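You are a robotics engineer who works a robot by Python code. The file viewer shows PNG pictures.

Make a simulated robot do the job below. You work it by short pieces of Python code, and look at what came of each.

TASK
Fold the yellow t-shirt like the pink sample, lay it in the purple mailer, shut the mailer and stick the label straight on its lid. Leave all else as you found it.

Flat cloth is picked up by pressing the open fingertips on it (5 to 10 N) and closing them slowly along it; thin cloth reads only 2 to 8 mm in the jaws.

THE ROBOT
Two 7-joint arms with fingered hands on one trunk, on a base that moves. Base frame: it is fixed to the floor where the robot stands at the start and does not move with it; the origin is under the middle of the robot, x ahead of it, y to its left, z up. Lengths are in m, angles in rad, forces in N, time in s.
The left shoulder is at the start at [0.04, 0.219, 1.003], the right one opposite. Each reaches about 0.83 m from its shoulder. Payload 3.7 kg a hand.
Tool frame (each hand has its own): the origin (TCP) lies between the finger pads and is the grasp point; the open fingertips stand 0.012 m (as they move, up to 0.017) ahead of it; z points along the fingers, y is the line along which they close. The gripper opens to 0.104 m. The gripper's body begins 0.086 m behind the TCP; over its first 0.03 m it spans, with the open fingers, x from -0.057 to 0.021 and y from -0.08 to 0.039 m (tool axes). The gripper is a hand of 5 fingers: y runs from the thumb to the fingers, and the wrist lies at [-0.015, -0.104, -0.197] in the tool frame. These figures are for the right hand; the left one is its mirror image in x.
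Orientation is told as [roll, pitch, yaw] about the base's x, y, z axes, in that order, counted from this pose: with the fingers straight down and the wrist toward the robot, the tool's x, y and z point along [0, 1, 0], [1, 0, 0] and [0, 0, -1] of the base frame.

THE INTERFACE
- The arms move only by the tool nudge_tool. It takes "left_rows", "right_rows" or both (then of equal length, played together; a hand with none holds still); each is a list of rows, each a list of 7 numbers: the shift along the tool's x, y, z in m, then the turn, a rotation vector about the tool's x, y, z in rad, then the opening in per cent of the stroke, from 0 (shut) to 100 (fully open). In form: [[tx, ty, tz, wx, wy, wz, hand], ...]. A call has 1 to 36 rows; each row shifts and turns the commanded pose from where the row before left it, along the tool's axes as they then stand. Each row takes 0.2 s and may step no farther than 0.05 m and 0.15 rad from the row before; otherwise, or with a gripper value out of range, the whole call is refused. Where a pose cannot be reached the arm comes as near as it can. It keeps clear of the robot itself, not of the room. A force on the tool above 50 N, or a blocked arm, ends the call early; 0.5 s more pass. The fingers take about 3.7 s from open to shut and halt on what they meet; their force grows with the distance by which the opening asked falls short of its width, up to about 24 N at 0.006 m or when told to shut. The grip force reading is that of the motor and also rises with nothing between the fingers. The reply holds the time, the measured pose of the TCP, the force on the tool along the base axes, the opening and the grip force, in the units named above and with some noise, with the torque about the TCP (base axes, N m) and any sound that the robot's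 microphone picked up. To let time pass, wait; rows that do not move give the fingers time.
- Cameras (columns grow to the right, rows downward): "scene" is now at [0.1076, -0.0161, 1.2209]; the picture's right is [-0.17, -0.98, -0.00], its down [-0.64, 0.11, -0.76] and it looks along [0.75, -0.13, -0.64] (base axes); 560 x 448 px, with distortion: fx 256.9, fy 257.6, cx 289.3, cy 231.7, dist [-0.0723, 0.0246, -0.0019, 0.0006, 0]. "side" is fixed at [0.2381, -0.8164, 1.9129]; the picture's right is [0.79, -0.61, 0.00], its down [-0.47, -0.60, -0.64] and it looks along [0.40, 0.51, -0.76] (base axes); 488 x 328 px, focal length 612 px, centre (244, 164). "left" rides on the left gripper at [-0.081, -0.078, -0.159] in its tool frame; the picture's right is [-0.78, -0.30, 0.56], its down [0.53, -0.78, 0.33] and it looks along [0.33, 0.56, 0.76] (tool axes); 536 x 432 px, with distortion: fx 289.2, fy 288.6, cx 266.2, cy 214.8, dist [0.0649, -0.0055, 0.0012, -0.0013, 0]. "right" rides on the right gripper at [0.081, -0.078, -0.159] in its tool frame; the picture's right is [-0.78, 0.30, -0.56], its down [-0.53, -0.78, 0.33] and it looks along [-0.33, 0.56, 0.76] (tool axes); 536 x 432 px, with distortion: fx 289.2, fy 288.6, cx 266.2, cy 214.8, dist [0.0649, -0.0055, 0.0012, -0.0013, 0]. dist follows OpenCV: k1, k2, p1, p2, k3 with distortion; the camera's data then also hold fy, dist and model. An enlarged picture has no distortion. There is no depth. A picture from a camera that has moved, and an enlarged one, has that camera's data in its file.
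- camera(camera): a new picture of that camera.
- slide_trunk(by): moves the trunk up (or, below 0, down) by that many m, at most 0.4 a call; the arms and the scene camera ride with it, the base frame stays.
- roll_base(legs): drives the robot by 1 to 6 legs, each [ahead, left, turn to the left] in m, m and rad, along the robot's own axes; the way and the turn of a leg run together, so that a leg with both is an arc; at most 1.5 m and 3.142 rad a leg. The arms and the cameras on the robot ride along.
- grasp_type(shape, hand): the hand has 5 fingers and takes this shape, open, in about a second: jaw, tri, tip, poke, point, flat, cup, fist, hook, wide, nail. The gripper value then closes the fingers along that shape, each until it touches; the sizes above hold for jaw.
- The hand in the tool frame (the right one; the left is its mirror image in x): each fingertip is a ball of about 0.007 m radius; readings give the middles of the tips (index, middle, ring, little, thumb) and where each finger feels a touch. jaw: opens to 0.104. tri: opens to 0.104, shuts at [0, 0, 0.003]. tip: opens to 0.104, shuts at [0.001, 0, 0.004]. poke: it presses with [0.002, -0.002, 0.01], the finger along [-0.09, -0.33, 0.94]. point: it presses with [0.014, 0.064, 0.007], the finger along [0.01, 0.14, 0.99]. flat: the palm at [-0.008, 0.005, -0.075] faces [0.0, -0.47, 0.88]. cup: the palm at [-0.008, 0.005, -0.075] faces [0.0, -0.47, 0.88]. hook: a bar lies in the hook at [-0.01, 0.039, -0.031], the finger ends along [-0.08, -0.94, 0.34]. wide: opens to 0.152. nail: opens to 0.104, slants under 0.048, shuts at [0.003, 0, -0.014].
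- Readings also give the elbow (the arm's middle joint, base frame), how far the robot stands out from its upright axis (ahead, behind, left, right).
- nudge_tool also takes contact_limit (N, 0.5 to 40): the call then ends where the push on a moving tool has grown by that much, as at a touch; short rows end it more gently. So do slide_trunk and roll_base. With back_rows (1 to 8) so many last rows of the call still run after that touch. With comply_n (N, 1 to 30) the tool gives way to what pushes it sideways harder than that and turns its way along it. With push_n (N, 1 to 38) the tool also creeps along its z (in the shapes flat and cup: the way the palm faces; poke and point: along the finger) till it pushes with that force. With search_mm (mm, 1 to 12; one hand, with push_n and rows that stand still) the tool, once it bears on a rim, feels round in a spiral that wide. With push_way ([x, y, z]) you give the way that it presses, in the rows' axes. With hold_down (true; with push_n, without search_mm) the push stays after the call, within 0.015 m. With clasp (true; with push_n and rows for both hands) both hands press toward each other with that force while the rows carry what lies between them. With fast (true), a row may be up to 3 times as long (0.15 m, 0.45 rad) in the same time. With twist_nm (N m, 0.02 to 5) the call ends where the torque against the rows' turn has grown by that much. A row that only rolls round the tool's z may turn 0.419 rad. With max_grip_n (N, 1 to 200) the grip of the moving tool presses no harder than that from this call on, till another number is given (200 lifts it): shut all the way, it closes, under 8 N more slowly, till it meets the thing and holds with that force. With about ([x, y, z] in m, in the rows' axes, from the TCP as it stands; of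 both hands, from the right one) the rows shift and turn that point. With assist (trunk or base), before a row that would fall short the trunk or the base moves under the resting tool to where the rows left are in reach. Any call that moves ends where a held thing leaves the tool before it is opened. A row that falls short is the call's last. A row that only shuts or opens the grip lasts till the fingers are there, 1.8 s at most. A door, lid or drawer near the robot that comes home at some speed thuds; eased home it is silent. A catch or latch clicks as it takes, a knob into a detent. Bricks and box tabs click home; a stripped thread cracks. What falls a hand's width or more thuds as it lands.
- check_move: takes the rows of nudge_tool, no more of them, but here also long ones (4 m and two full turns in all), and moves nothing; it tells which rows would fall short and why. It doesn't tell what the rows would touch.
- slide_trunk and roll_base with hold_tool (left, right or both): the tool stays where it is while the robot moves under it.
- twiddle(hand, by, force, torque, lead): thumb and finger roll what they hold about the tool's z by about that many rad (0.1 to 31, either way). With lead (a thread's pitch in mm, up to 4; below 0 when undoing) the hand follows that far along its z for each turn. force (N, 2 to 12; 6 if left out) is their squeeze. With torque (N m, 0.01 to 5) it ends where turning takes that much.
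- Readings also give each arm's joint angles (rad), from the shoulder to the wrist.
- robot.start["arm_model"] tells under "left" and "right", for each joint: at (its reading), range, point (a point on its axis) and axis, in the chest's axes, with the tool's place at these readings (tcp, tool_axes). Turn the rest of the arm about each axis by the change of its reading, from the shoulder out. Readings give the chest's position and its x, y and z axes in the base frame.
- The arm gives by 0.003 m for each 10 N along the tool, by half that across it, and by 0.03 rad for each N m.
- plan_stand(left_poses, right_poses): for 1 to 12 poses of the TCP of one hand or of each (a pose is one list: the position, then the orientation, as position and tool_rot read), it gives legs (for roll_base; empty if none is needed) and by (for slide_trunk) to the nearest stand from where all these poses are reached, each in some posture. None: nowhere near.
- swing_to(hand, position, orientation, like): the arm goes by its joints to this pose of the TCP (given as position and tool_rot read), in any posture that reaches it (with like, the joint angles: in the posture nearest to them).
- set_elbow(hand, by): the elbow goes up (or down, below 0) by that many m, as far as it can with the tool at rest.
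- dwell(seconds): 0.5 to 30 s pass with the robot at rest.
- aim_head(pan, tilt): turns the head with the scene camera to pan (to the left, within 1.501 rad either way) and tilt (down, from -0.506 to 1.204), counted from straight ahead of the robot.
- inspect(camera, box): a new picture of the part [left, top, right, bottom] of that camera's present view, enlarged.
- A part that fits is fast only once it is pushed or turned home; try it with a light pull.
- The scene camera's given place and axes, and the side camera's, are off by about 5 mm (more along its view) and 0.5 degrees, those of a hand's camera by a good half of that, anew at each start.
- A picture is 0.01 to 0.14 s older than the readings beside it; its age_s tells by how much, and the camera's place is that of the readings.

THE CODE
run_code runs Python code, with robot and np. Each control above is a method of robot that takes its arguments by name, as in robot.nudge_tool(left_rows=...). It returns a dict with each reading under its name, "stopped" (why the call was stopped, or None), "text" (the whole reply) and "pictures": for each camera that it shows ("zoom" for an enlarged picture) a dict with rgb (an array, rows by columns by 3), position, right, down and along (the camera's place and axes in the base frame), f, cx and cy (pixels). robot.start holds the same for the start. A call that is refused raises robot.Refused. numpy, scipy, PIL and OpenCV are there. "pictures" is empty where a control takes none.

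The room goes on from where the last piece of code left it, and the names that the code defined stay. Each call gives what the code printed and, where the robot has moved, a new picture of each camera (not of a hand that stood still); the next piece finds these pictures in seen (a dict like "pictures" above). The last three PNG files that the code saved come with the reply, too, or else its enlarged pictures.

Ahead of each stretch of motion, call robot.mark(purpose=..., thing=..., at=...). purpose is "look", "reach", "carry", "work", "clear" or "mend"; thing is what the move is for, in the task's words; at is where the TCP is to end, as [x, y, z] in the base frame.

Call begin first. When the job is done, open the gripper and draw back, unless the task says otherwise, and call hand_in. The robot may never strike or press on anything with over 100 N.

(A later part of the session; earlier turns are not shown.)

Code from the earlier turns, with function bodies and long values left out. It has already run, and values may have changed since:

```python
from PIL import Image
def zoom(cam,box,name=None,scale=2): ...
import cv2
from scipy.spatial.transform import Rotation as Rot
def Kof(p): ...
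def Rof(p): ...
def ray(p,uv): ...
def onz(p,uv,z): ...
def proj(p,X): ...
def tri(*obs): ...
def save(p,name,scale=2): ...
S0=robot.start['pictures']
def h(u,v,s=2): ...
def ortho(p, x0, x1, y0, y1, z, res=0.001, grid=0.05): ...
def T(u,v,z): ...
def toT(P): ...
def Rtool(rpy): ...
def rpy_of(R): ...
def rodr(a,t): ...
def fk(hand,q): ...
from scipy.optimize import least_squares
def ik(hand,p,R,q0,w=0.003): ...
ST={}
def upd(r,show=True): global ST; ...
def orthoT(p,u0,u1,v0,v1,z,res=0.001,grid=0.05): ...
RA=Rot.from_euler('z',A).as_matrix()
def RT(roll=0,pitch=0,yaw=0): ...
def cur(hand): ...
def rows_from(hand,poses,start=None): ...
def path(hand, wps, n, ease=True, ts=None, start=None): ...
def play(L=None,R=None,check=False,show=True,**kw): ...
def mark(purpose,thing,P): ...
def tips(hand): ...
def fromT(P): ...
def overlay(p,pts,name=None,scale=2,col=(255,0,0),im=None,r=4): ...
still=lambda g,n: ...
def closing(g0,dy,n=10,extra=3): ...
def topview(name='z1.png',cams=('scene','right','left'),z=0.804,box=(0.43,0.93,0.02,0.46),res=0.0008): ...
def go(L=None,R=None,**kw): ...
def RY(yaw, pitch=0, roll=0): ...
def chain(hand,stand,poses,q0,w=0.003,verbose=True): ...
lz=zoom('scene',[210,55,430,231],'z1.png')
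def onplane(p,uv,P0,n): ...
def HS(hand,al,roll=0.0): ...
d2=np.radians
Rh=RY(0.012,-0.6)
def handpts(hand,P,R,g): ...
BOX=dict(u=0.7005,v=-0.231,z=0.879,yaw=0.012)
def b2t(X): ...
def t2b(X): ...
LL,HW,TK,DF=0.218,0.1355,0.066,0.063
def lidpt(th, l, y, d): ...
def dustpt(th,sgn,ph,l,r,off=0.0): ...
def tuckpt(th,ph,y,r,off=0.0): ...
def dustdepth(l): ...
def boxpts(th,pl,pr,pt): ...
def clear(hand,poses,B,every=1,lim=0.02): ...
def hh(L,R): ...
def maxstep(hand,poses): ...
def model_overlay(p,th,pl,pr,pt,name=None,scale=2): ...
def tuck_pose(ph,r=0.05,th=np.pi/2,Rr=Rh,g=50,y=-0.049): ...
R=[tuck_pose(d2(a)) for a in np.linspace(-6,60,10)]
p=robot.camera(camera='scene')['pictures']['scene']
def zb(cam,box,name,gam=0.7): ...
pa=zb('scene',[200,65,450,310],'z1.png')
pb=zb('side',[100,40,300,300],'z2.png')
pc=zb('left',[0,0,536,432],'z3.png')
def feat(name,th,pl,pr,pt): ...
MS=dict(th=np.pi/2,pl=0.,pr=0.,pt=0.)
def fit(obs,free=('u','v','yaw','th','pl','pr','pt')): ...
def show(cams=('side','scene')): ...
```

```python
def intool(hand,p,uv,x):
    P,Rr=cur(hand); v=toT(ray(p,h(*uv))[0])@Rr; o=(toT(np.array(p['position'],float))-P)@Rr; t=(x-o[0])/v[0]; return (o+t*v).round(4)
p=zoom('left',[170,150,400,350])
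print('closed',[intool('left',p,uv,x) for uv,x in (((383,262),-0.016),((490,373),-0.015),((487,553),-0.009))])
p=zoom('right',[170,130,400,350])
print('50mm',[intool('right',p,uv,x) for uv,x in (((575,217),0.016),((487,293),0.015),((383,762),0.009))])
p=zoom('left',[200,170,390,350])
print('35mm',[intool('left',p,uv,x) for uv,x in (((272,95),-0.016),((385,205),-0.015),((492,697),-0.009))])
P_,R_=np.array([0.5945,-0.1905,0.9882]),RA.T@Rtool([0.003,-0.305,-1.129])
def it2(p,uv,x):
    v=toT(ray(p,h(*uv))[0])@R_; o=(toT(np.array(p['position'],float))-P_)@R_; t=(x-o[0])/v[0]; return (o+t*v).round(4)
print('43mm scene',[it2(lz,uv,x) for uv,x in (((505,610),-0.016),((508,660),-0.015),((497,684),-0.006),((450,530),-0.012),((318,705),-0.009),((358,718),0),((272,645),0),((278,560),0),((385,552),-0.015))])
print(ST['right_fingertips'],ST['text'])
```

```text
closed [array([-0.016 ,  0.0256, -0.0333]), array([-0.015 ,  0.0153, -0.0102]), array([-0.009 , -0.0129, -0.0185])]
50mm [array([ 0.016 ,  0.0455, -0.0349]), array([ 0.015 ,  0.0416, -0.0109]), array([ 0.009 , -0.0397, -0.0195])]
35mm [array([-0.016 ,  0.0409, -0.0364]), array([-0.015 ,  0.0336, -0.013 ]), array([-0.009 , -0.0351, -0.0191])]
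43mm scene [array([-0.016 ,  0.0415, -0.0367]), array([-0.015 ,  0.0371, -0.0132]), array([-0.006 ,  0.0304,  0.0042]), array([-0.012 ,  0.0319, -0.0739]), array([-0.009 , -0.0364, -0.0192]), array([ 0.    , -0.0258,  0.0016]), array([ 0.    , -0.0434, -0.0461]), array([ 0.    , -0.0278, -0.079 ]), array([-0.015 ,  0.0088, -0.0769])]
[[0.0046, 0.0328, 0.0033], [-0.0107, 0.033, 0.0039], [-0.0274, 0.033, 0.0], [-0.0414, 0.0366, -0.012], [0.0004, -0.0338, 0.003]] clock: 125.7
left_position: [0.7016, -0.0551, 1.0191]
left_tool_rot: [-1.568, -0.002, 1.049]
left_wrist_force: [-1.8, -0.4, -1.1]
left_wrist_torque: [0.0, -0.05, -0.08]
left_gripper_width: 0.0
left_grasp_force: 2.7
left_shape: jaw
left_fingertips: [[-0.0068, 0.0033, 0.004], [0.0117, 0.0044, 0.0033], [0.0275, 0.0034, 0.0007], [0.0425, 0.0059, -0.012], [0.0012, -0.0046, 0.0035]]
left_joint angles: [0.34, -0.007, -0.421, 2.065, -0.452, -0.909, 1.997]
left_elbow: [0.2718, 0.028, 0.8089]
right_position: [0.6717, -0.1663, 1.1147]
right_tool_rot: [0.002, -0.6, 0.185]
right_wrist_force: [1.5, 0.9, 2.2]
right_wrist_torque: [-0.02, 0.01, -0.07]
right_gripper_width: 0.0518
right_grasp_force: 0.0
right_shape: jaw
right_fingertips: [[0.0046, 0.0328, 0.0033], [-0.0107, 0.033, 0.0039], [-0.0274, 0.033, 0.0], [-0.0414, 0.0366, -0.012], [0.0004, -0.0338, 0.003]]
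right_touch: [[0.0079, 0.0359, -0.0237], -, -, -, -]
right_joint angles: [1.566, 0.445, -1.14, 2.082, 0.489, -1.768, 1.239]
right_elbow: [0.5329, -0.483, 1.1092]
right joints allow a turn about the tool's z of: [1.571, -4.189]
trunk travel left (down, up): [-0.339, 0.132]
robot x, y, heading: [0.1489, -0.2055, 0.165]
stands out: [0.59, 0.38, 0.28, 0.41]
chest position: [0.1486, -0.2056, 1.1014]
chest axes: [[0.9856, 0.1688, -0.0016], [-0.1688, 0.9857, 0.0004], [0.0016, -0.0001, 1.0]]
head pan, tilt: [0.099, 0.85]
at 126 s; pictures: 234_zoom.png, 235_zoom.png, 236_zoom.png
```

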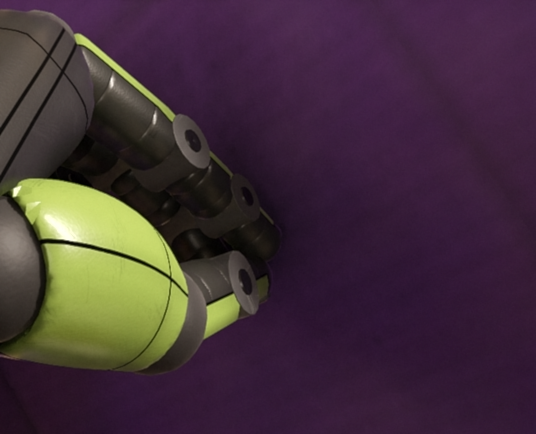

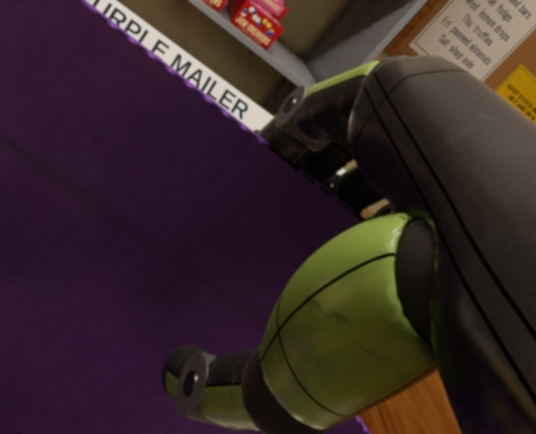

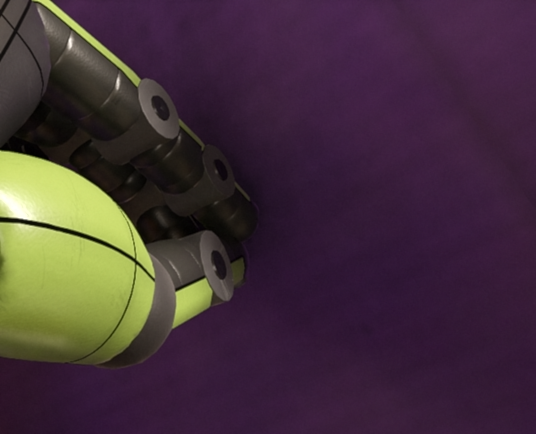

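```python
def handpts(hand,P,R,g):
    w=g/100*0.104; S=[]
    def seg(a,b,r0,r1,name,n=6):
        for t in np.linspace(0,1,n): S.append((np.array(a)*(1-t)+np.array(b)*t,r0*(1-t)+r1*t,name))
    ty=0.007+w/2; dy=np.interp(w,[0,0.035,0.052,0.104],[0.017,0.0336,0.0416,0.061]); py=np.interp(w,[0,0.035,0.052,0.104],[0.027,0.040,0.0455,0.055])
    for nm,xt,xm,dz in (('index',0.006,0.012,0),('middle',-0.011,-0.008,0),('ring',-0.028,-0.028,-0.004),('little',-0.042,-0.047,-0.016)):
        tip=(xt,ty,0.004+dz); dip=(xt*0.8+xm*0.2,dy,-0.012+dz); pip=((xt+xm)/2,py,-0.036+dz*0.6); mcp=(xm,0.028,-0.076)
        seg(tip,dip,0.007,0.0075,nm+' tip'); seg(dip,pip,0.0075,0.0085,nm+' mid',8); seg(pip,mcp,0.0085,0.010,nm+' base',12)
    tt=(0,-0.008-w/2,0.003); ip=(0,-0.018-w*0.43,-0.019); tm=(0,-0.033-w*0.24,-0.046); tb=(0,-0.03,-0.08)
    seg(tt,ip,0.007,0.009,'thumb tip'); seg(ip,tm,0.009,0.012,'thumb mid'); seg(tm,tb,0.013,0.018,'thumb base')
    for x in (0.005,-0.018,-0.041): seg((x,0.016,-0.092),(x,-0.05,-0.14),0.017,0.024,'palm',7)
    S.append((np.array((-0.015,-0.07,-0.153)),0.04,'collar')); S.append((np.array((-0.015,-0.104,-0.197)),0.06,'wrist')); S.append((np.array((0.081,-0.078,-0.159)),0.025,'camera'))
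    X=np.array([s[0] for s in S])
    if hand=='left': X=X*[-1,1,1]
    return np.array(P)+X@R.T,np.array([s[1] for s in S]),[s[2] for s in S]
def RB(): return Rot.from_euler('z',BOX['yaw']).as_matrix()
clear('right',[(*cur('right'),50)],boxpts(**MS),lim=0.01); clear('left',[(*cur('left'),0)],boxpts(**MS),lim=0.01)
Rr=RB()@RY(0,-0.6)
R=path('right',[(b2t([-0.035,-0.05,0.245]),Rr,50),(b2t([-0.014,-0.025,0.243]),Rr,50),(b2t([-0.012,0.005,0.243]),Rr,50)],16,ts=[0.45,0.72,1])
L=path('left',[((0.662,-0.13,1.022),HS('left',d2(44)),8),((0.665,-0.03,1.03),HS('left',d2(28)),30),((0.69,0.015,1.035),RB()@HS('left',d2(22)),40)],16)
print(maxstep('left',L),maxstep('right',R)); clear('left',L,boxpts(**MS),lim=0.008); hh(L,R)
clear('right',R[-4:],boxpts(np.pi/2,0,0,0),lim=0.012); clear('right',R[-4:],boxpts(**MS),lim=0.012)
play(L,R,check=True)
```

```text
right 0  tuck:-0.0042(index tip)
left 0  lid:-0.0015(index tip)
(np.float64(0.019), np.float64(0.06)) (np.float64(0.011), np.float64(0.027))
left 0  lid:0.0023(index tip)
left 1  lid:0.0074(index tip)
hand-hand (np.float64(0.079), 'camera', 'camera')
right 0  tuck:-0.0012(little tip)
right 1  tuck:-0.0010(little tip)
right 2  tuck:-0.0013(little tip)
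right 3  tuck:-0.0016(little tip)
right 0  lid:0.0016(thumb tip) tuck:-0.0077(thumb tip)
right 1  lid:0.0016(thumb tip) tuck:-0.0078(thumb tip)
right 2  lid:0.0016(thumb tip) tuck:-0.0072(thumb tip)
right 3  lid:0.0014(thumb tip) tuck:-0.0076(thumb tip)
every row is in reach
left fingertips at the last pose, as now bent (base frame): [[0.681, 0.132, 1.041], [0.682, 0.133, 1.023], [0.68, 0.134, 1.006], [0.678, 0.147, 0.991], [0.674, 0.129, 1.033]]
right fingertips at the last pose, as now bent (base frame): [[0.763, -0.099, 1.138], [0.764, -0.115, 1.137], [0.762, -0.132, 1.14], [0.759, -0.146, 1.152], [0.708, -0.106, 1.1]]
at 126 s; pictures: scene, side
```

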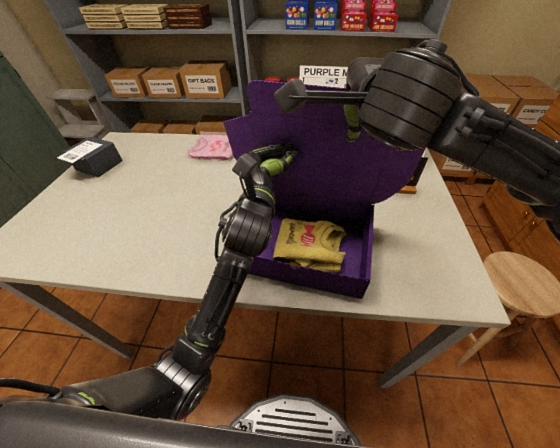

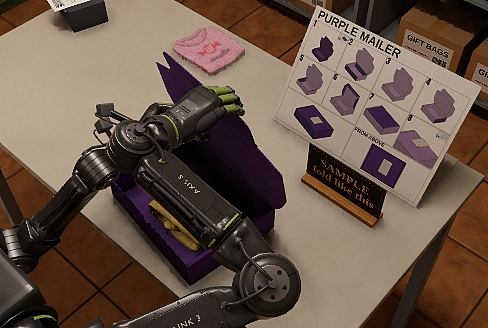

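```python
R=path('right',[(b2t([-0.038,-0.05,0.244]),Rr,52),(b2t([-0.019,-0.03,0.243]),Rr,55),(b2t([-0.017,0.005,0.243]),Rr,55)],16,ts=[0.45,0.72,1])
mark('reach','purple mailer tuck flap',R[-1][0])
go(L,R)
print(toT(ST['left_elbow']),toT(ST['right_elbow']))
pa=zb('scene',[200,55,450,310],'z1.png')
pb=zb('side',[100,30,320,300],'z2.png')
pc=zb('left',[0,0,536,432],'z3.png')
```

```text
t=130.1 stopped=None
 left T=[0.6906 0.015  1.0339] rot=[-1.581  0.002  0.42 ] F=[0.3, 0.2, -0.4] w=0.0403 g=0.0
 right T=[ 0.6995 -0.2303  1.1219] rot=[-0.005 -0.6    0.04 ] F=[0.1, 0.3, 0.0] w=0.0564 g=0.0
  | left joints allow a turn about the tool's z of: [1.92, -0.349] | right joints allow a turn about the tool's z of: [1.745, -2.793]
[0.2725 0.2839 1.084 ] [ 0.4615 -0.4907  1.123 ]
at 130 s; pictures: scene, right, left, side, z1.png, z2.png, z3.png
```

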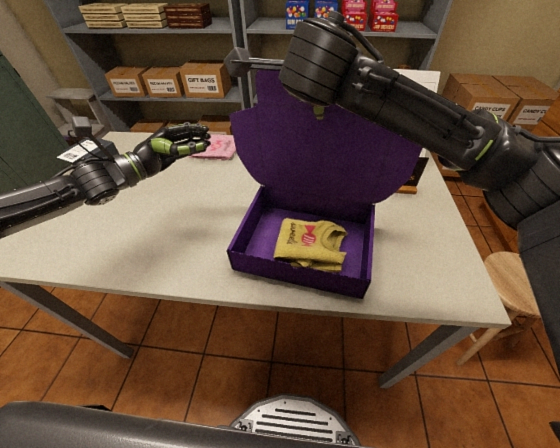

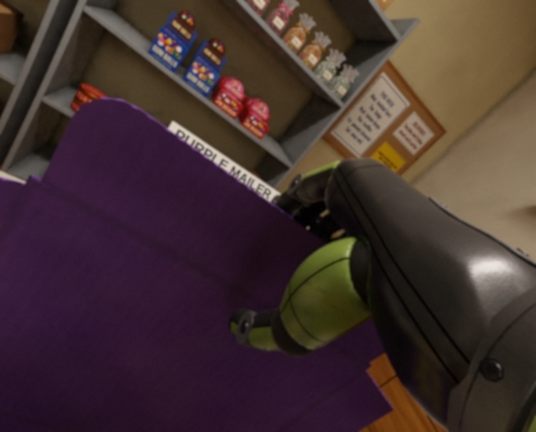

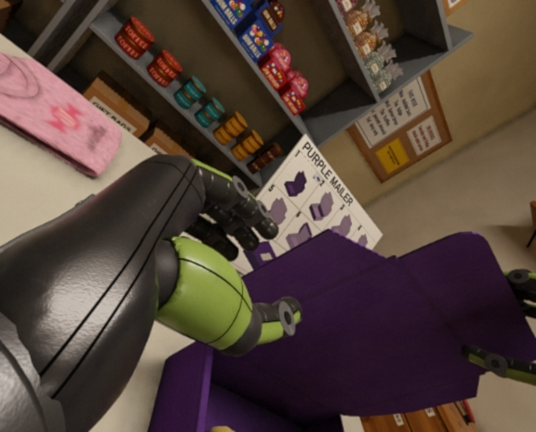

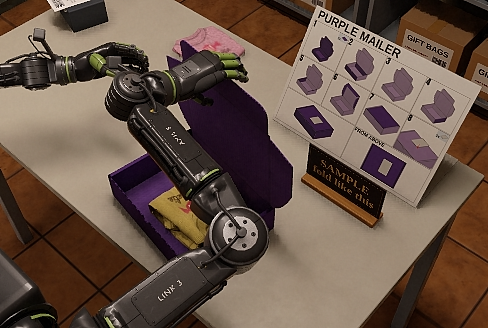

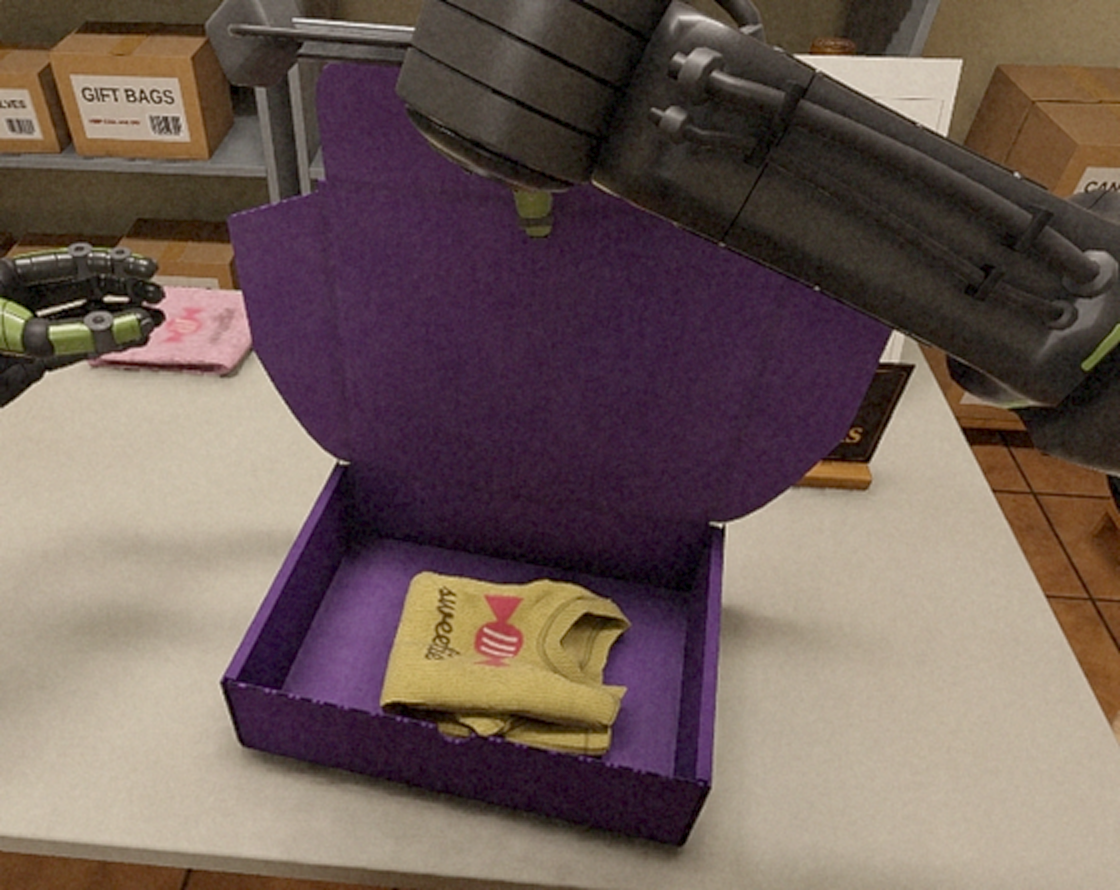

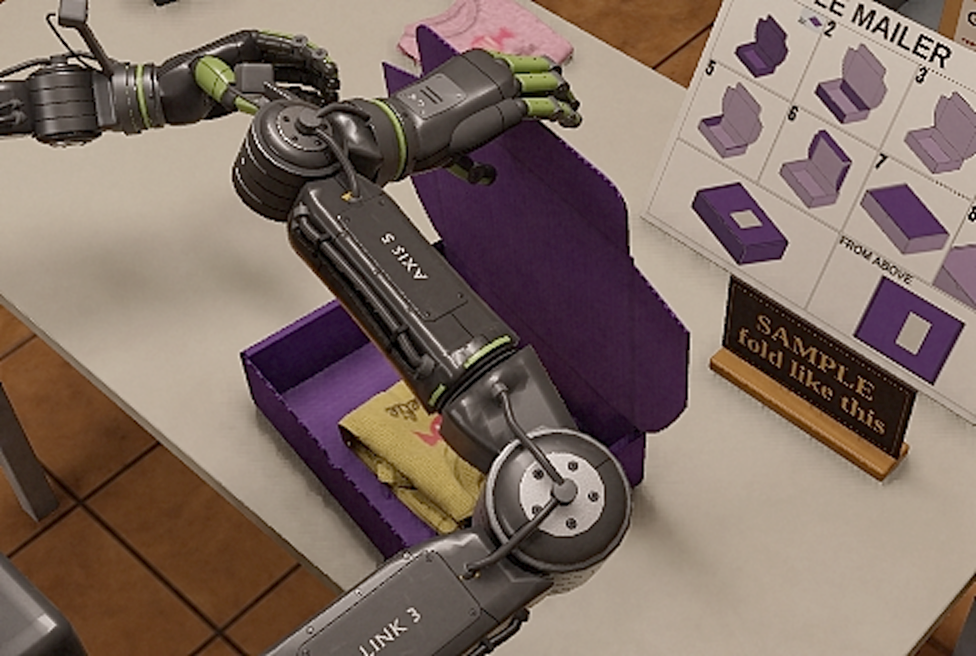

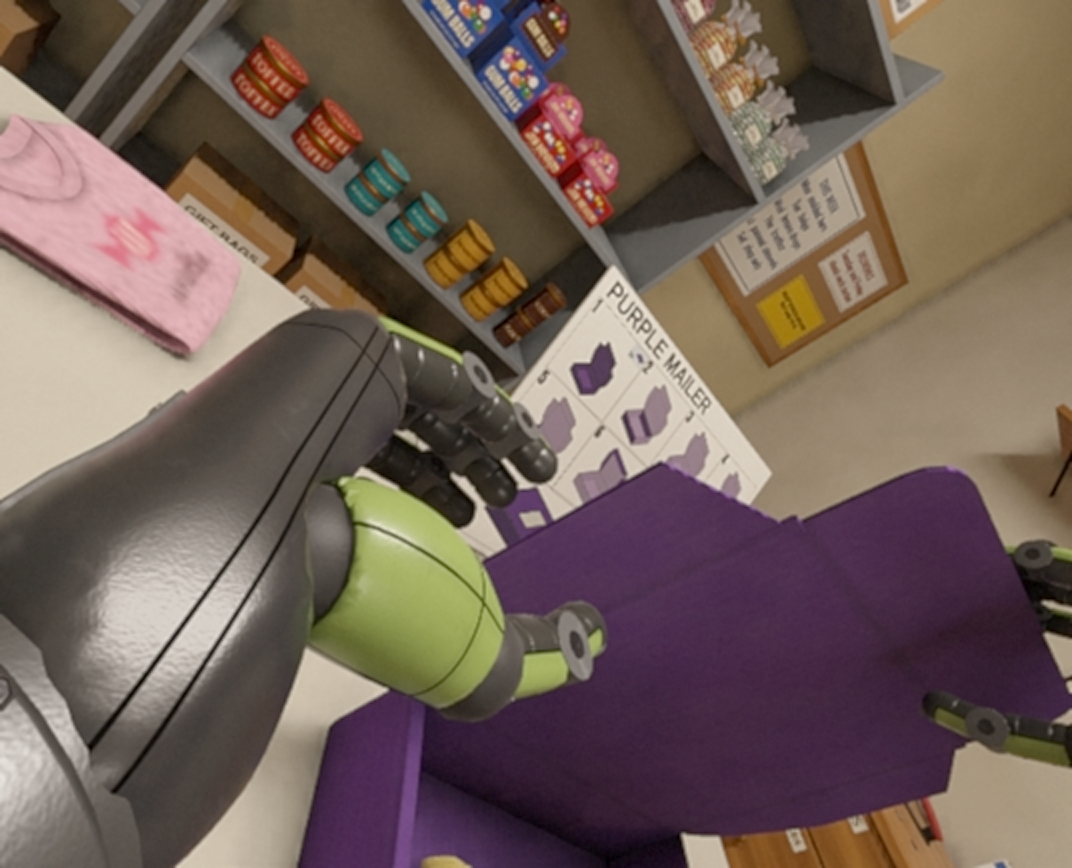

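```python
fit([(pa,'FRt',(711,783)),(pa,'FRb',(684,847)),(pa,'BRt',(725,527)),(pa,'FLt',(221,681)),(pa,'FLb',(241,745)),(pa,'BLt',(335,463)),(pa,'TL',(319,182)),(pa,'Ltip',(227,217)),(pa,'tuckL',(322,68)),
     (pb,'FLt',(239,353)),(pb,'FLb',(255,404)),(pb,'BRt',(644,432)),(pb,'Ltip',(384,62)),(pb,'Rtip',(689,333)),(pb,'Rbend',(687,409)),(pb,'tuckR',(624,196)),(pb,'tuckL',(418,25)),(pb,'TR',(633,257)),
     (pc,'Ltip',(664,462)),(pc,'TL',(797,516)),(pc,'tuckL',(948,466)),(pc,'Rtip',(948,787))])
def signed_gap(hand,pose,crease,d,n,rmax,ax,amin,amax):
    # gaps of thumb (inner side) and fingers (outer side) to a flap: crease point, direction d, outer normal n, axis ax
    X,r,nm=handpts(hand,*pose); Q=X-crease; a=Q@ax; rr=Q@d; nn=Q@n; ok=(a>amin)&(a<amax)
    dist=np.hypot(nn,np.maximum(rr-rmax,0))
    out={}
    for grp,keys,sg in (('thumb',('thumb',),-1),('fingers',('index','middle','ring','little'),1),('palm',('palm',),0)):
        m=np.array([s.startswith(keys) for s in nm])&ok
        g=(np.where((nn*sg<0)&(rr<rmax),-dist,dist) if sg else dist)[m]-r[m]-0.0015; j=g.argmin(); out[grp]=(round(float(g[j]),4),np.array(nm)[m][j])
    return out
def tuck_frame(th,ph):
    c=tuckpt(th,ph,0.0,0.0); return c,(tuckpt(th,ph,0.0,1.0)-c),(tuckpt(th,ph,0.0,0.0,1.0)-c),RB()[:,1]
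def tuck_grip(th,ph,delta,g,rt=0.012,y=0.005,gap=0.0):
    Rr=RB()@RY(0,-((np.pi/2-th)+ph+delta)); thumb=tuckpt(th,ph,y,rt,-0.0085-gap)
    return (thumb-Rr@np.array([0,-0.008-g*0.00052,0.003]),Rr,g)
for g in (8,14,20,28):
    for dl in (15,20,25,30,35):
        print(g,dl,signed_gap('right',tuck_grip(MS['th'],0,d2(dl),g),*tuck_frame(MS['th'],0),TK,RB()[:,1],-0.13,0.13) if False else signed_gap('right',tuck_grip(MS['th'],0,d2(dl),g),*tuck_frame(MS['th'],0)[:3],TK,RB()[:,1],-0.13,0.13))
```

```text
u 0.7173 v -0.2393 yaw -8.8 | th 87.0 pl -0.8 pr 1.9 pt 2.3 {'FRt0': 3.2, 'FRb1': 1.2, 'BRt2': 0.5, 'FLt3': 3.3, 'FLb4': 4.0, 'BLt5': 2.8, 'TL6': 2.1, 'Ltip7': 2.7, 'tuckL8': 1.7, 'FLt9': 3.4, 'FLb10': 3.7, 'BRt11': 1.4, 'Ltip12': 2.1, 'Rtip13': 2.7, 'Rbend14': 5.6, 'tuckR15': 2.6, 'tuckL16': 4.1, 'TR17': 2.1, 'Ltip18': 3.8, 'TL19': 2.3, 'tuckL20': 2.5, 'Rtip21': 4.5}
8 15 {'thumb': (0.0, np.str_('thumb tip')), 'fingers': (0.0016, np.str_('little tip')), 'palm': (0.0269, np.str_('palm'))}
8 20 {'thumb': (0.0, np.str_('thumb tip')), 'fingers': (-0.0002, np.str_('little tip')), 'palm': (0.0287, np.str_('palm'))}
8 25 {'thumb': (0.0, np.str_('thumb tip')), 'fingers': (-0.0022, np.str_('little tip')), 'palm': (0.0312, np.str_('palm'))}
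8 30 {'thumb': (0.0, np.str_('thumb tip')), 'fingers': (-0.0053, np.str_('little mid')), 'palm': (0.0343, np.str_('palm'))}
8 35 {'thumb': (0.0, np.str_('thumb tip')), 'fingers': (-0.0097, np.str_('little mid')), 'palm': (0.038, np.str_('palm'))}
14 15 {'thumb': (0.0, np.str_('thumb tip')), 'fingers': (0.0077, np.str_('little tip')), 'palm': (0.0274, np.str_('palm'))}
14 20 {'thumb': (0.0, np.str_('thumb tip')), 'fingers': (0.0056, np.str_('little tip')), 'palm': (0.0289, np.str_('palm'))}
14 25 {'thumb': (0.0, np.str_('thumb tip')), 'fingers': (0.0035, np.str_('little tip')), 'palm': (0.0312, np.str_('palm'))}
14 30 {'thumb': (0.0, np.str_('thumb tip')), 'fingers': (-0.0001, np.str_('little mid')), 'palm': (0.0341, np.str_('palm'))}
14 35 {'thumb': (0.0, np.str_('thumb tip')), 'fingers': (-0.0045, np.str_('little mid')), 'palm': (0.0375, np.str_('palm'))}
20 15 {'thumb': (0.0, np.str_('thumb tip')), 'fingers': (0.0137, np.str_('little tip')), 'palm': (0.0282, np.str_('palm'))}
20 20 {'thumb': (0.0, np.str_('thumb tip')), 'fingers': (0.0115, np.str_('little tip')), 'palm': (0.0293, np.str_('palm'))}
20 25 {'thumb': (0.0, np.str_('thumb tip')), 'fingers': (0.0091, np.str_('little tip')), 'palm': (0.0313, np.str_('palm'))}
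20 30 {'thumb': (0.0, np.str_('thumb tip')), 'fingers': (0.0054, np.str_('little mid')), 'palm': (0.034, np.str_('palm'))}
20 35 {'thumb': (0.0, np.str_('thumb tip')), 'fingers': (0.0009, np.str_('little mid')), 'palm': (0.0373, np.str_('palm'))}
28 15 {'thumb': (0.0, np.str_('thumb tip')), 'fingers': (0.0217, np.str_('little tip')), 'palm': (0.0294, np.str_('palm'))}
28 20 {'thumb': (0.0, np.str_('thumb tip')), 'fingers': (0.0193, np.str_('little tip')), 'palm': (0.0302, np.str_('palm'))}
28 25 {'thumb': (0.0, np.str_('thumb tip')), 'fingers': (0.0166, np.str_('little tip')), 'palm': (0.0318, np.str_('palm'))}
28 30 {'thumb': (0.0, np.str_('thumb tip')), 'fingers': (0.0127, np.str_('little mid')), 'palm': (0.0342, np.str_('palm'))}
28 35 {'thumb': (0.0, np.str_('thumb tip')), 'fingers': (0.0083, np.str_('little mid')), 'palm': (0.0371, np.str_('palm'))}
at 130 s; pictures: none, as the robot has not moved
```

```python
th0=d2(86)
g0=tuck_grip(d2(87),d2(1),d2(24),16,rt=0.007,gap=0.002)
R=path('right',[g0],8)
R+= [tuck_grip(th0,d2(a),d2(dl),14,rt=0.007) for a,dl in zip(np.linspace(1,30,8),[27,30,30,30,30,30,30,30])]
print(maxstep('right',R))
for i in (2,5,7): print(signed_gap('right',R[i],*tuck_frame(MS['th'],MS['pt'])[:3],TK,RB()[:,1],-0.13,0.13))
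mark('work','purple mailer tuck flap',tuck_grip(th0,d2(60),d2(30),14,rt=0.007)[0])
go(None,R)
def wrench(hand):
    Rb=RA@RB(); return (np.array(ST[hand+'_wrist_force'])@Rb).round(2),(np.array(ST[hand+'_wrist_torque'])@Rb).round(3)
print(wrench('right'))
MS.update(th=th0,pt=d2(30))
show(('side','scene','left'))
```

```text
(np.float64(0.004), np.float64(0.125))
{'thumb': (0.0189, np.str_('thumb tip')), 'fingers': (0.0089, np.str_('index base')), 'palm': (0.0359, np.str_('palm'))}
{'thumb': (0.0067, np.str_('thumb tip')), 'fingers': (0.006, np.str_('index base')), 'palm': (0.0289, np.str_('palm'))}
{'thumb': (0.0017, np.str_('thumb tip')), 'fingers': (0.0046, np.str_('little tip')), 'palm': (0.0262, np.str_('palm'))}
t=133.8 stopped=None
 left T=[0.6903 0.015  1.0341] rot=[-1.581  0.002  0.42 ] F=[0.1, 0.2, -0.2] w=0.0403 g=0.1
 right T=[ 0.695  -0.2301  1.1129] rot=[-0.004 -1.11   0.028] F=[-0.8, 0.3, 2.1] w=0.0155 g=8.5
  | right_touch: [[0.0086, 0.0237, -0.0366], -, -, [-0.0475, 0.0209, -0.0389], [-0.001, -0.013, 0.0062]] | right joints allow a turn about the tool's z of: [1.222, -1.92]
(array([-0.79,  0.32,  2.1 ]), array([-0.122,  0.383,  0.06 ]))
at 134 s; pictures: scene, right, side, z1.png, z2.png, z3.png
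```

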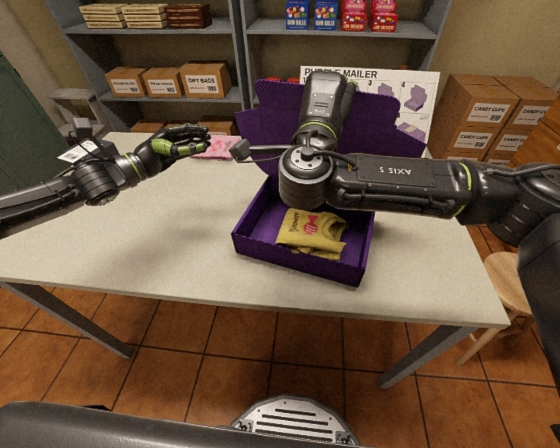

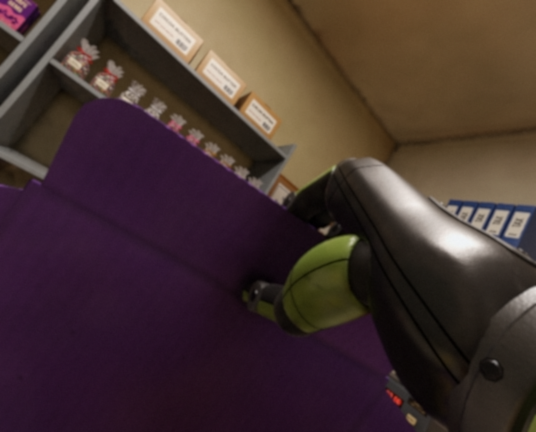

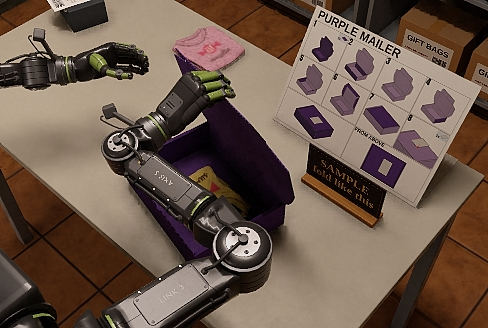

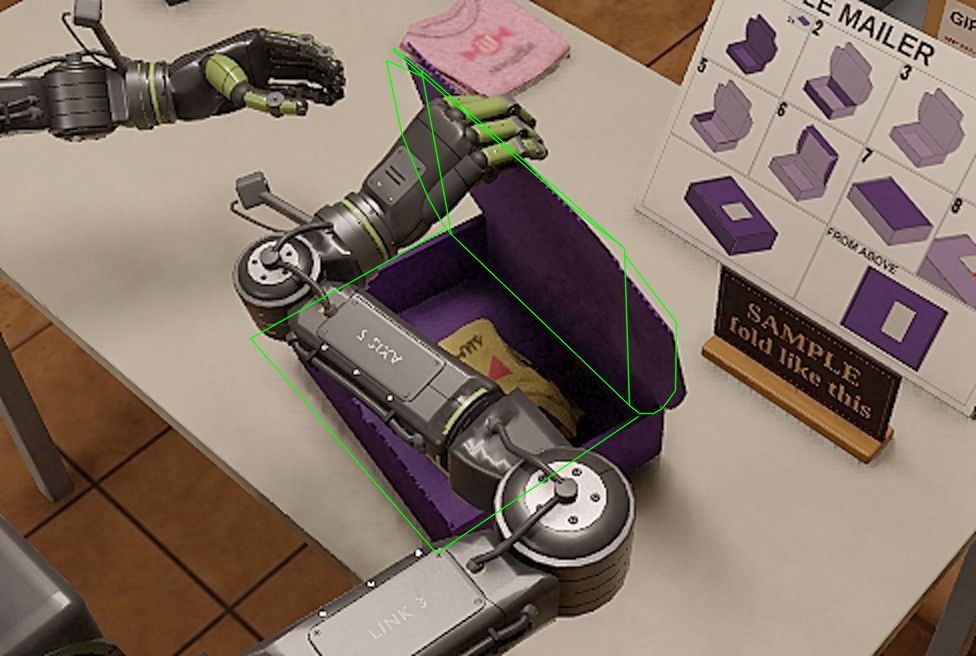

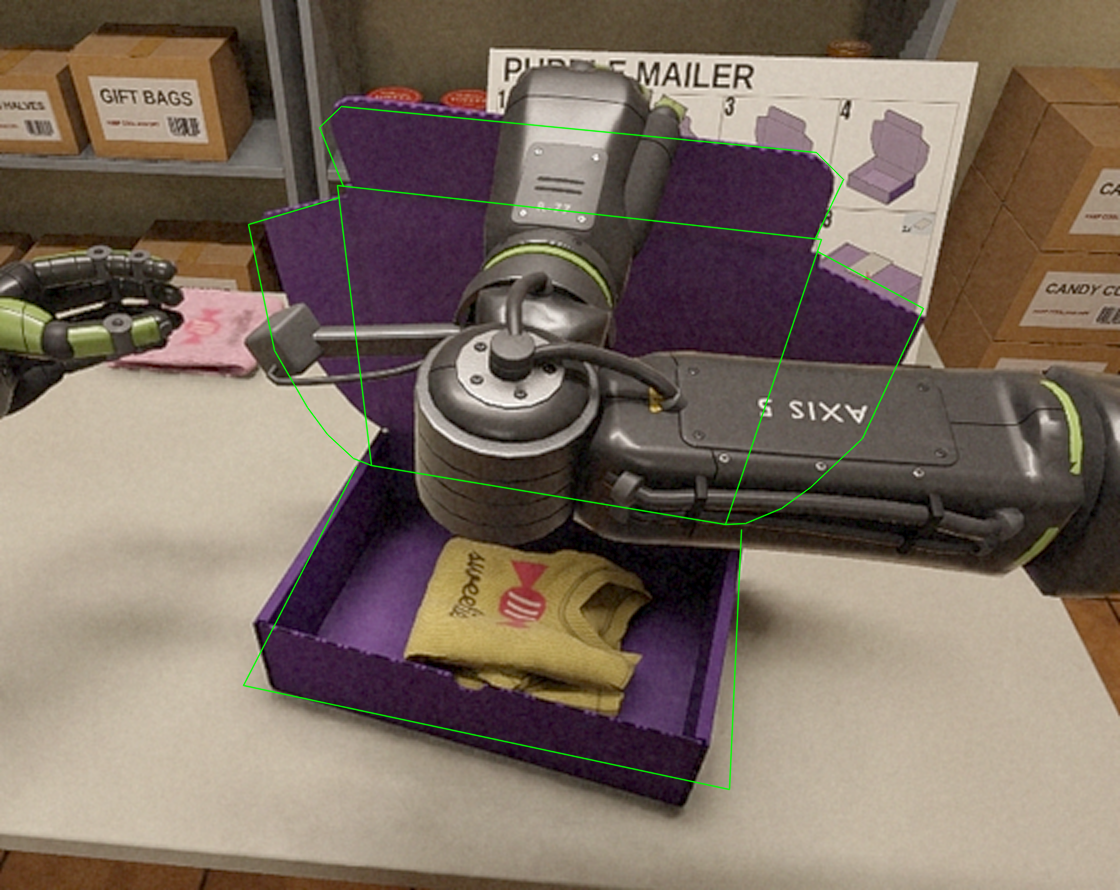

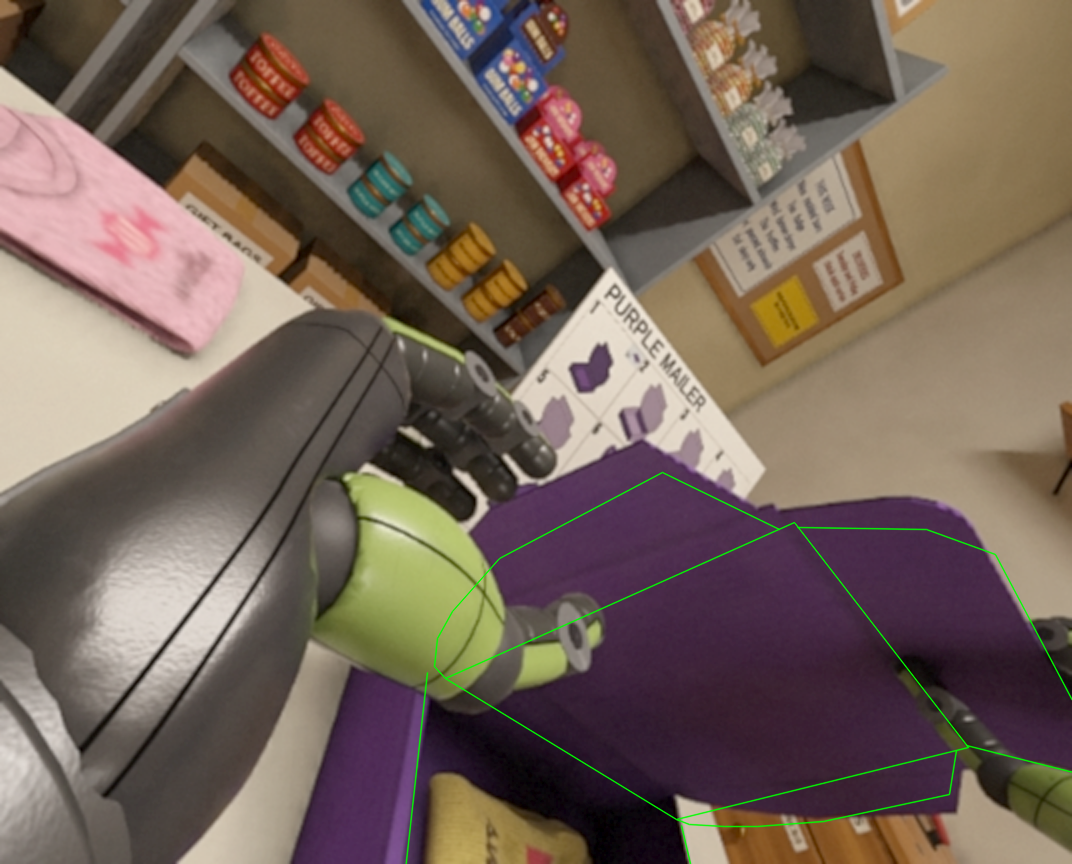

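```python
pa=zb('scene',[210,60,430,300],'z1.png')
pb=zb('side',[130,35,320,280],'z2.png')
pc=zb('left',[150,180,536,432],'z3.png')
```

```text
at 134 s; pictures: z1.png, z2.png, z3.png
```

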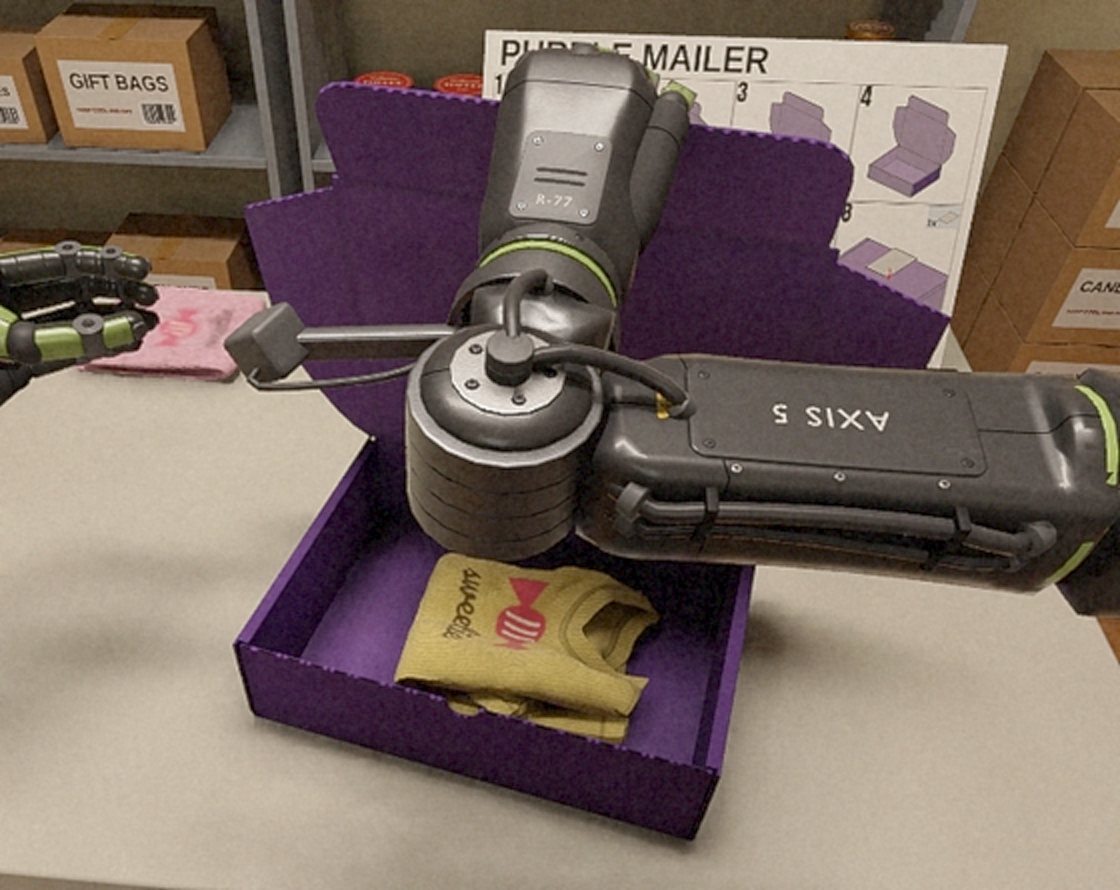

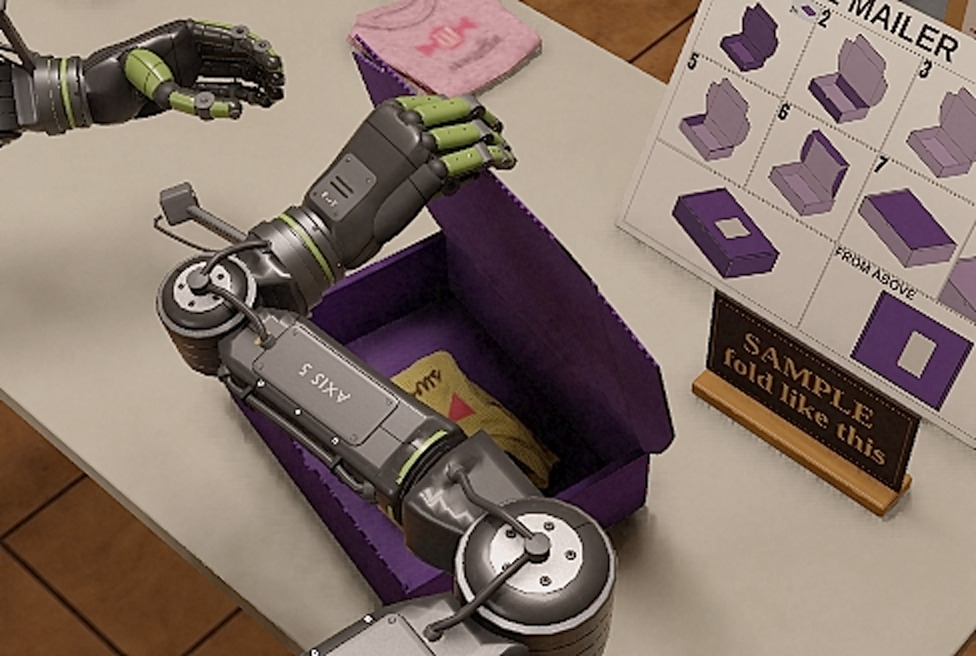

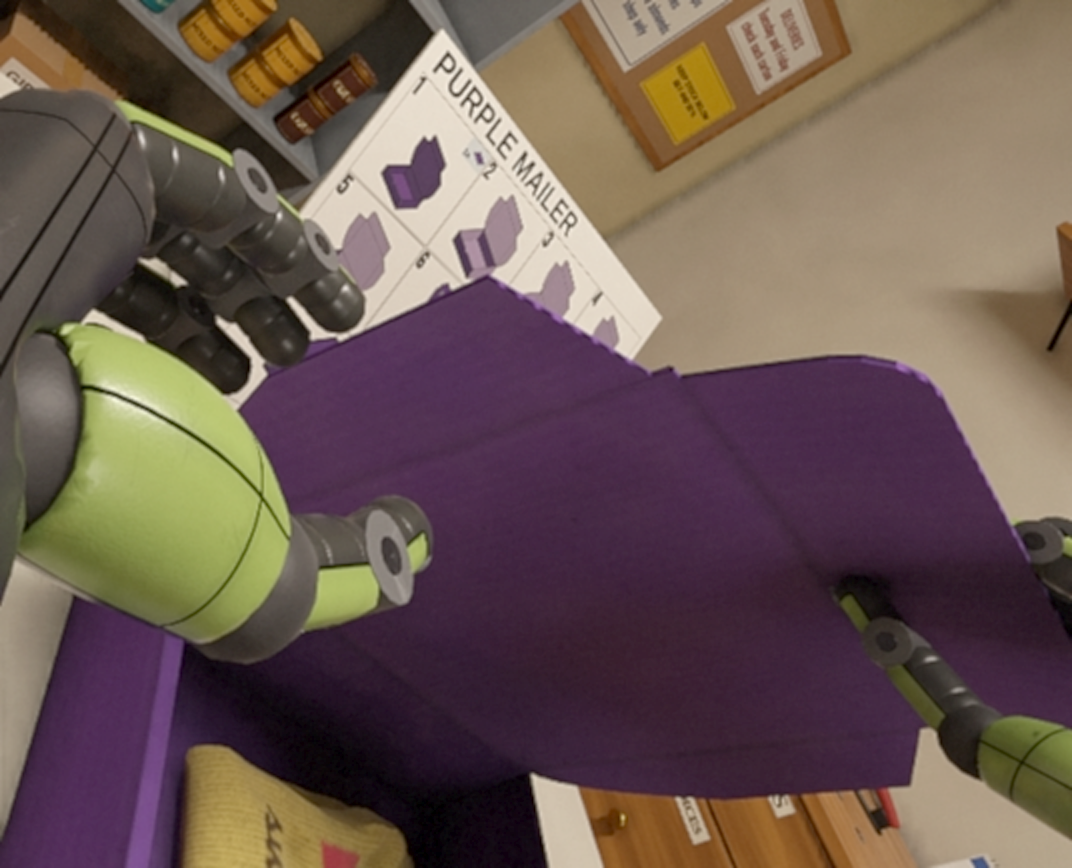

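```python
fit([(pa,'FRt',(722,772)),(pa,'FRb',(693,840)),(pa,'FLt',(234,644)),(pa,'FLb',(254,714)),(pa,'BLt',(364,441)),(pa,'TL',(331,177)),(pa,'TR',(840,251)),(pa,'Ltip',(244,207)),(pa,'Rtip',(950,319)),(pa,'tuckL',(321,90)),(pa,'tuckR',(846,154)),
     (pb,'BRt',(650,454)),(pb,'BRb',(645,505)),(pb,'Rtip',(661,368)),(pb,'Rbend',(675,432)),
     (pc,'Ltip',(490,276)),(pc,'TL',(672,368)),(pc,'tuckL',(905,365)),(pc,'Rtip',(911,784))])
show(('side','scene'))
for k,uv in {'sign foot L':(303,186),'sign foot R':(376,233),'sheet L':(277,119),'sheet R':(416,207)}.items(): print(k,toT(onz(S0['side'],uv,0.802)))
print(t2b(tips('right')), ST['right_joint angles'], toT(ST['right_elbow']))
```

```text
u 0.7527 v -0.2498 yaw -13.2 | th 76.9 pl -2.6 pr 0.5 pt 14.3 {'FRt0': 2.8, 'FRb1': 1.7, 'FLt2': 1.7, 'FLb3': 2.2, 'BLt4': 5.0, 'TL5': 1.8, 'TR6': 0.5, 'Ltip7': 2.7, 'Rtip8': 1.6, 'tuckL9': 1.8, 'tuckR10': 4.0, 'BRt11': 4.7, 'BRb12': 2.6, 'Rtip13': 4.5, 'Rbend14': 2.4, 'Ltip15': 2.5, 'TL16': 2.4, 'tuckL17': 3.6, 'Rtip18': 5.1}
sign foot L [ 0.8285 -0.3634  0.802 ]
sign foot R [ 0.8333 -0.5615  0.802 ]
sheet L [ 0.9529 -0.1803  0.802 ]
sheet R [ 0.9514 -0.5885  0.802 ]
[[-0.0514  0.0121  0.2442]
 [-0.0518 -0.0041  0.2434]
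 [-0.0556 -0.022   0.2408]
 [-0.0606 -0.0366  0.255 ]
 [-0.0649  0.0051  0.217 ]] [1.548, 0.246, -1.529, 1.854, -0.208, -1.742, 1.497] [ 0.4599 -0.5067  1.0968]
at 134 s; pictures: z1.png, z2.png
```

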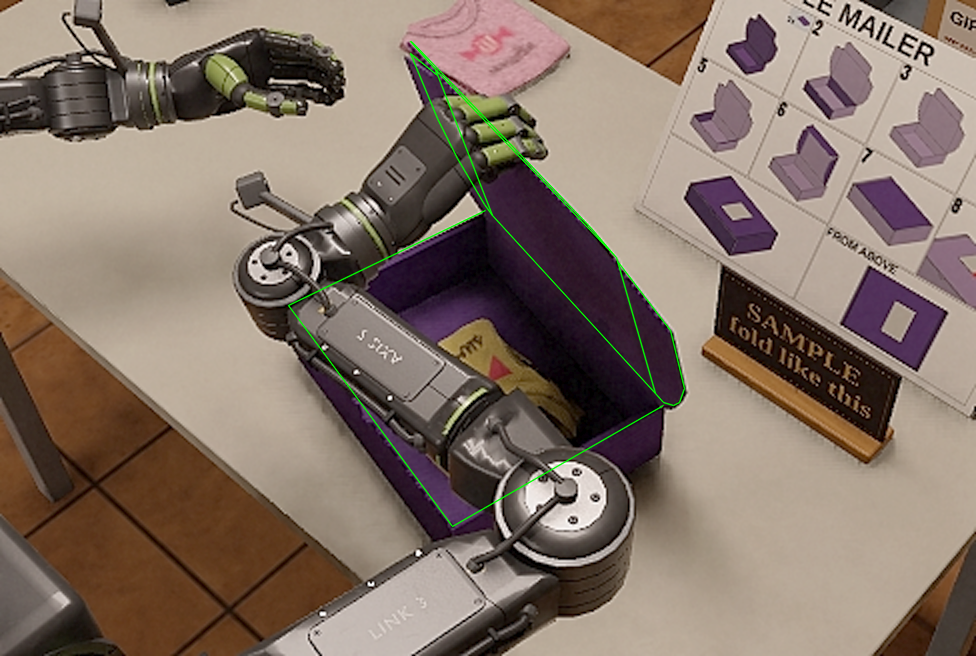

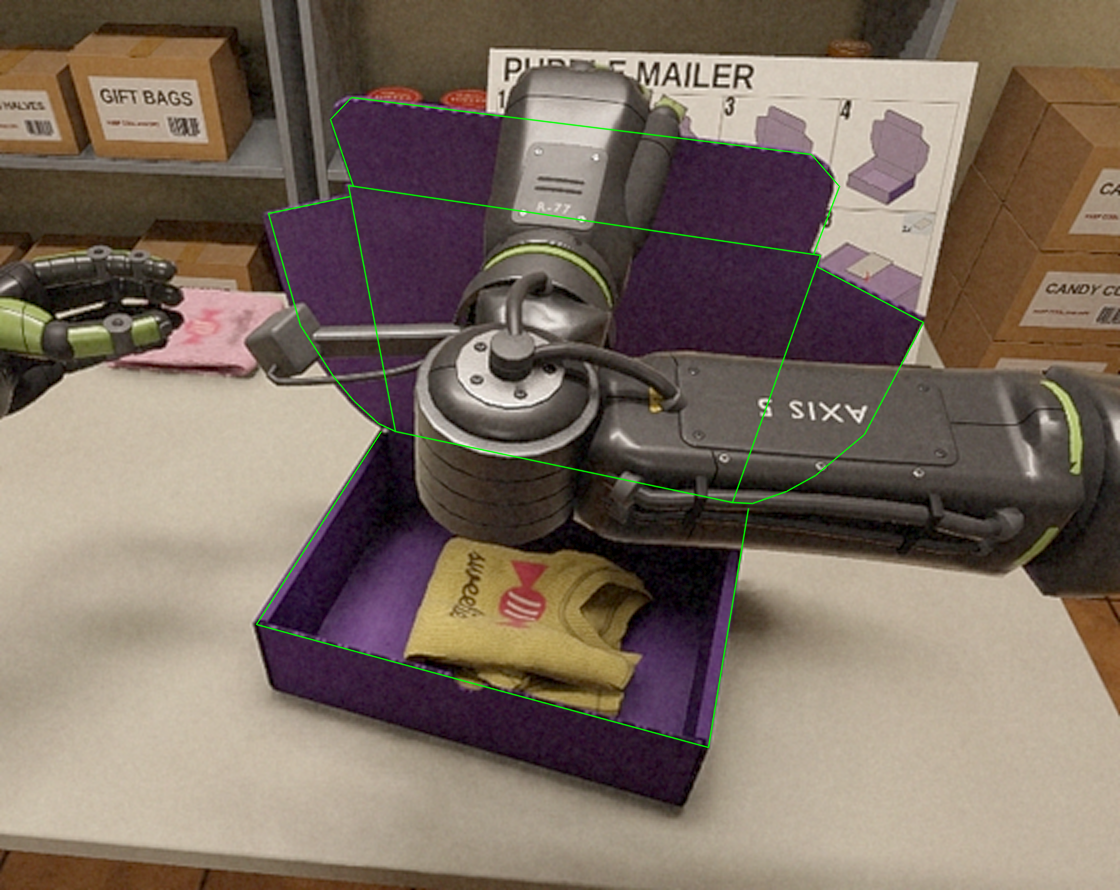

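```python
Rw=RB()@RY(-np.pi/2)
L=path('left',[(b2t([-0.125,0.17,0.075]),RB()@RY(-1.45,-0.15),45),(b2t([-0.125,0.144,0.02]),Rw,45),(b2t([-0.125,0.1425,-0.028]),Rw,42)],22,ts=[0.62,0.82,1])
print(maxstep('left',L)); clear('left',L,boxpts(**MS),lim=0.012); hh(L,[(*cur('right'),14)]*len(L))
chain('left',toT(ST['chest position']),[(i,L[i][0],L[i][1]) for i in (5,10,15,21)],ST['left_joint angles'])
play(L,None,check=True)
```

```text
(np.float64(0.019), np.float64(0.218))
hand-hand (np.float64(0.115), 'camera', 'camera')
   5 [ 1.61  0.98 -1.86  1.21  0.2   0.93  2.32] 0.0 0.0 elbow [0.34 0.25 1.11] wrist [0.63 0.21 1.04]
   10 [ 1.75  0.64 -1.96  0.88 -0.22  1.36  1.83] 0.0001 0.0 elbow [0.41 0.17 1.14] wrist [0.7  0.13 1.11]
   15 [ 1.79  0.49 -2.06  1.01 -0.51  1.27  1.61] 0.0 0.0 elbow [0.43 0.13 1.16] wrist [0.7  0.02 1.1 ]
   21 [ 1.7   0.46 -2.08  0.99 -0.53  1.2   1.55] 0.0 0.0 elbow [0.44 0.12 1.13] wrist [0.7  0.02 1.05]
every row is in reach
left fingertips at the last pose, as now bent (base frame): [[0.66, 0.008, 0.846], [0.677, 0.006, 0.846], [0.694, 0.005, 0.849], [0.709, 0.002, 0.862], [0.669, 0.062, 0.848]]
at 134 s; pictures: scene, side
```

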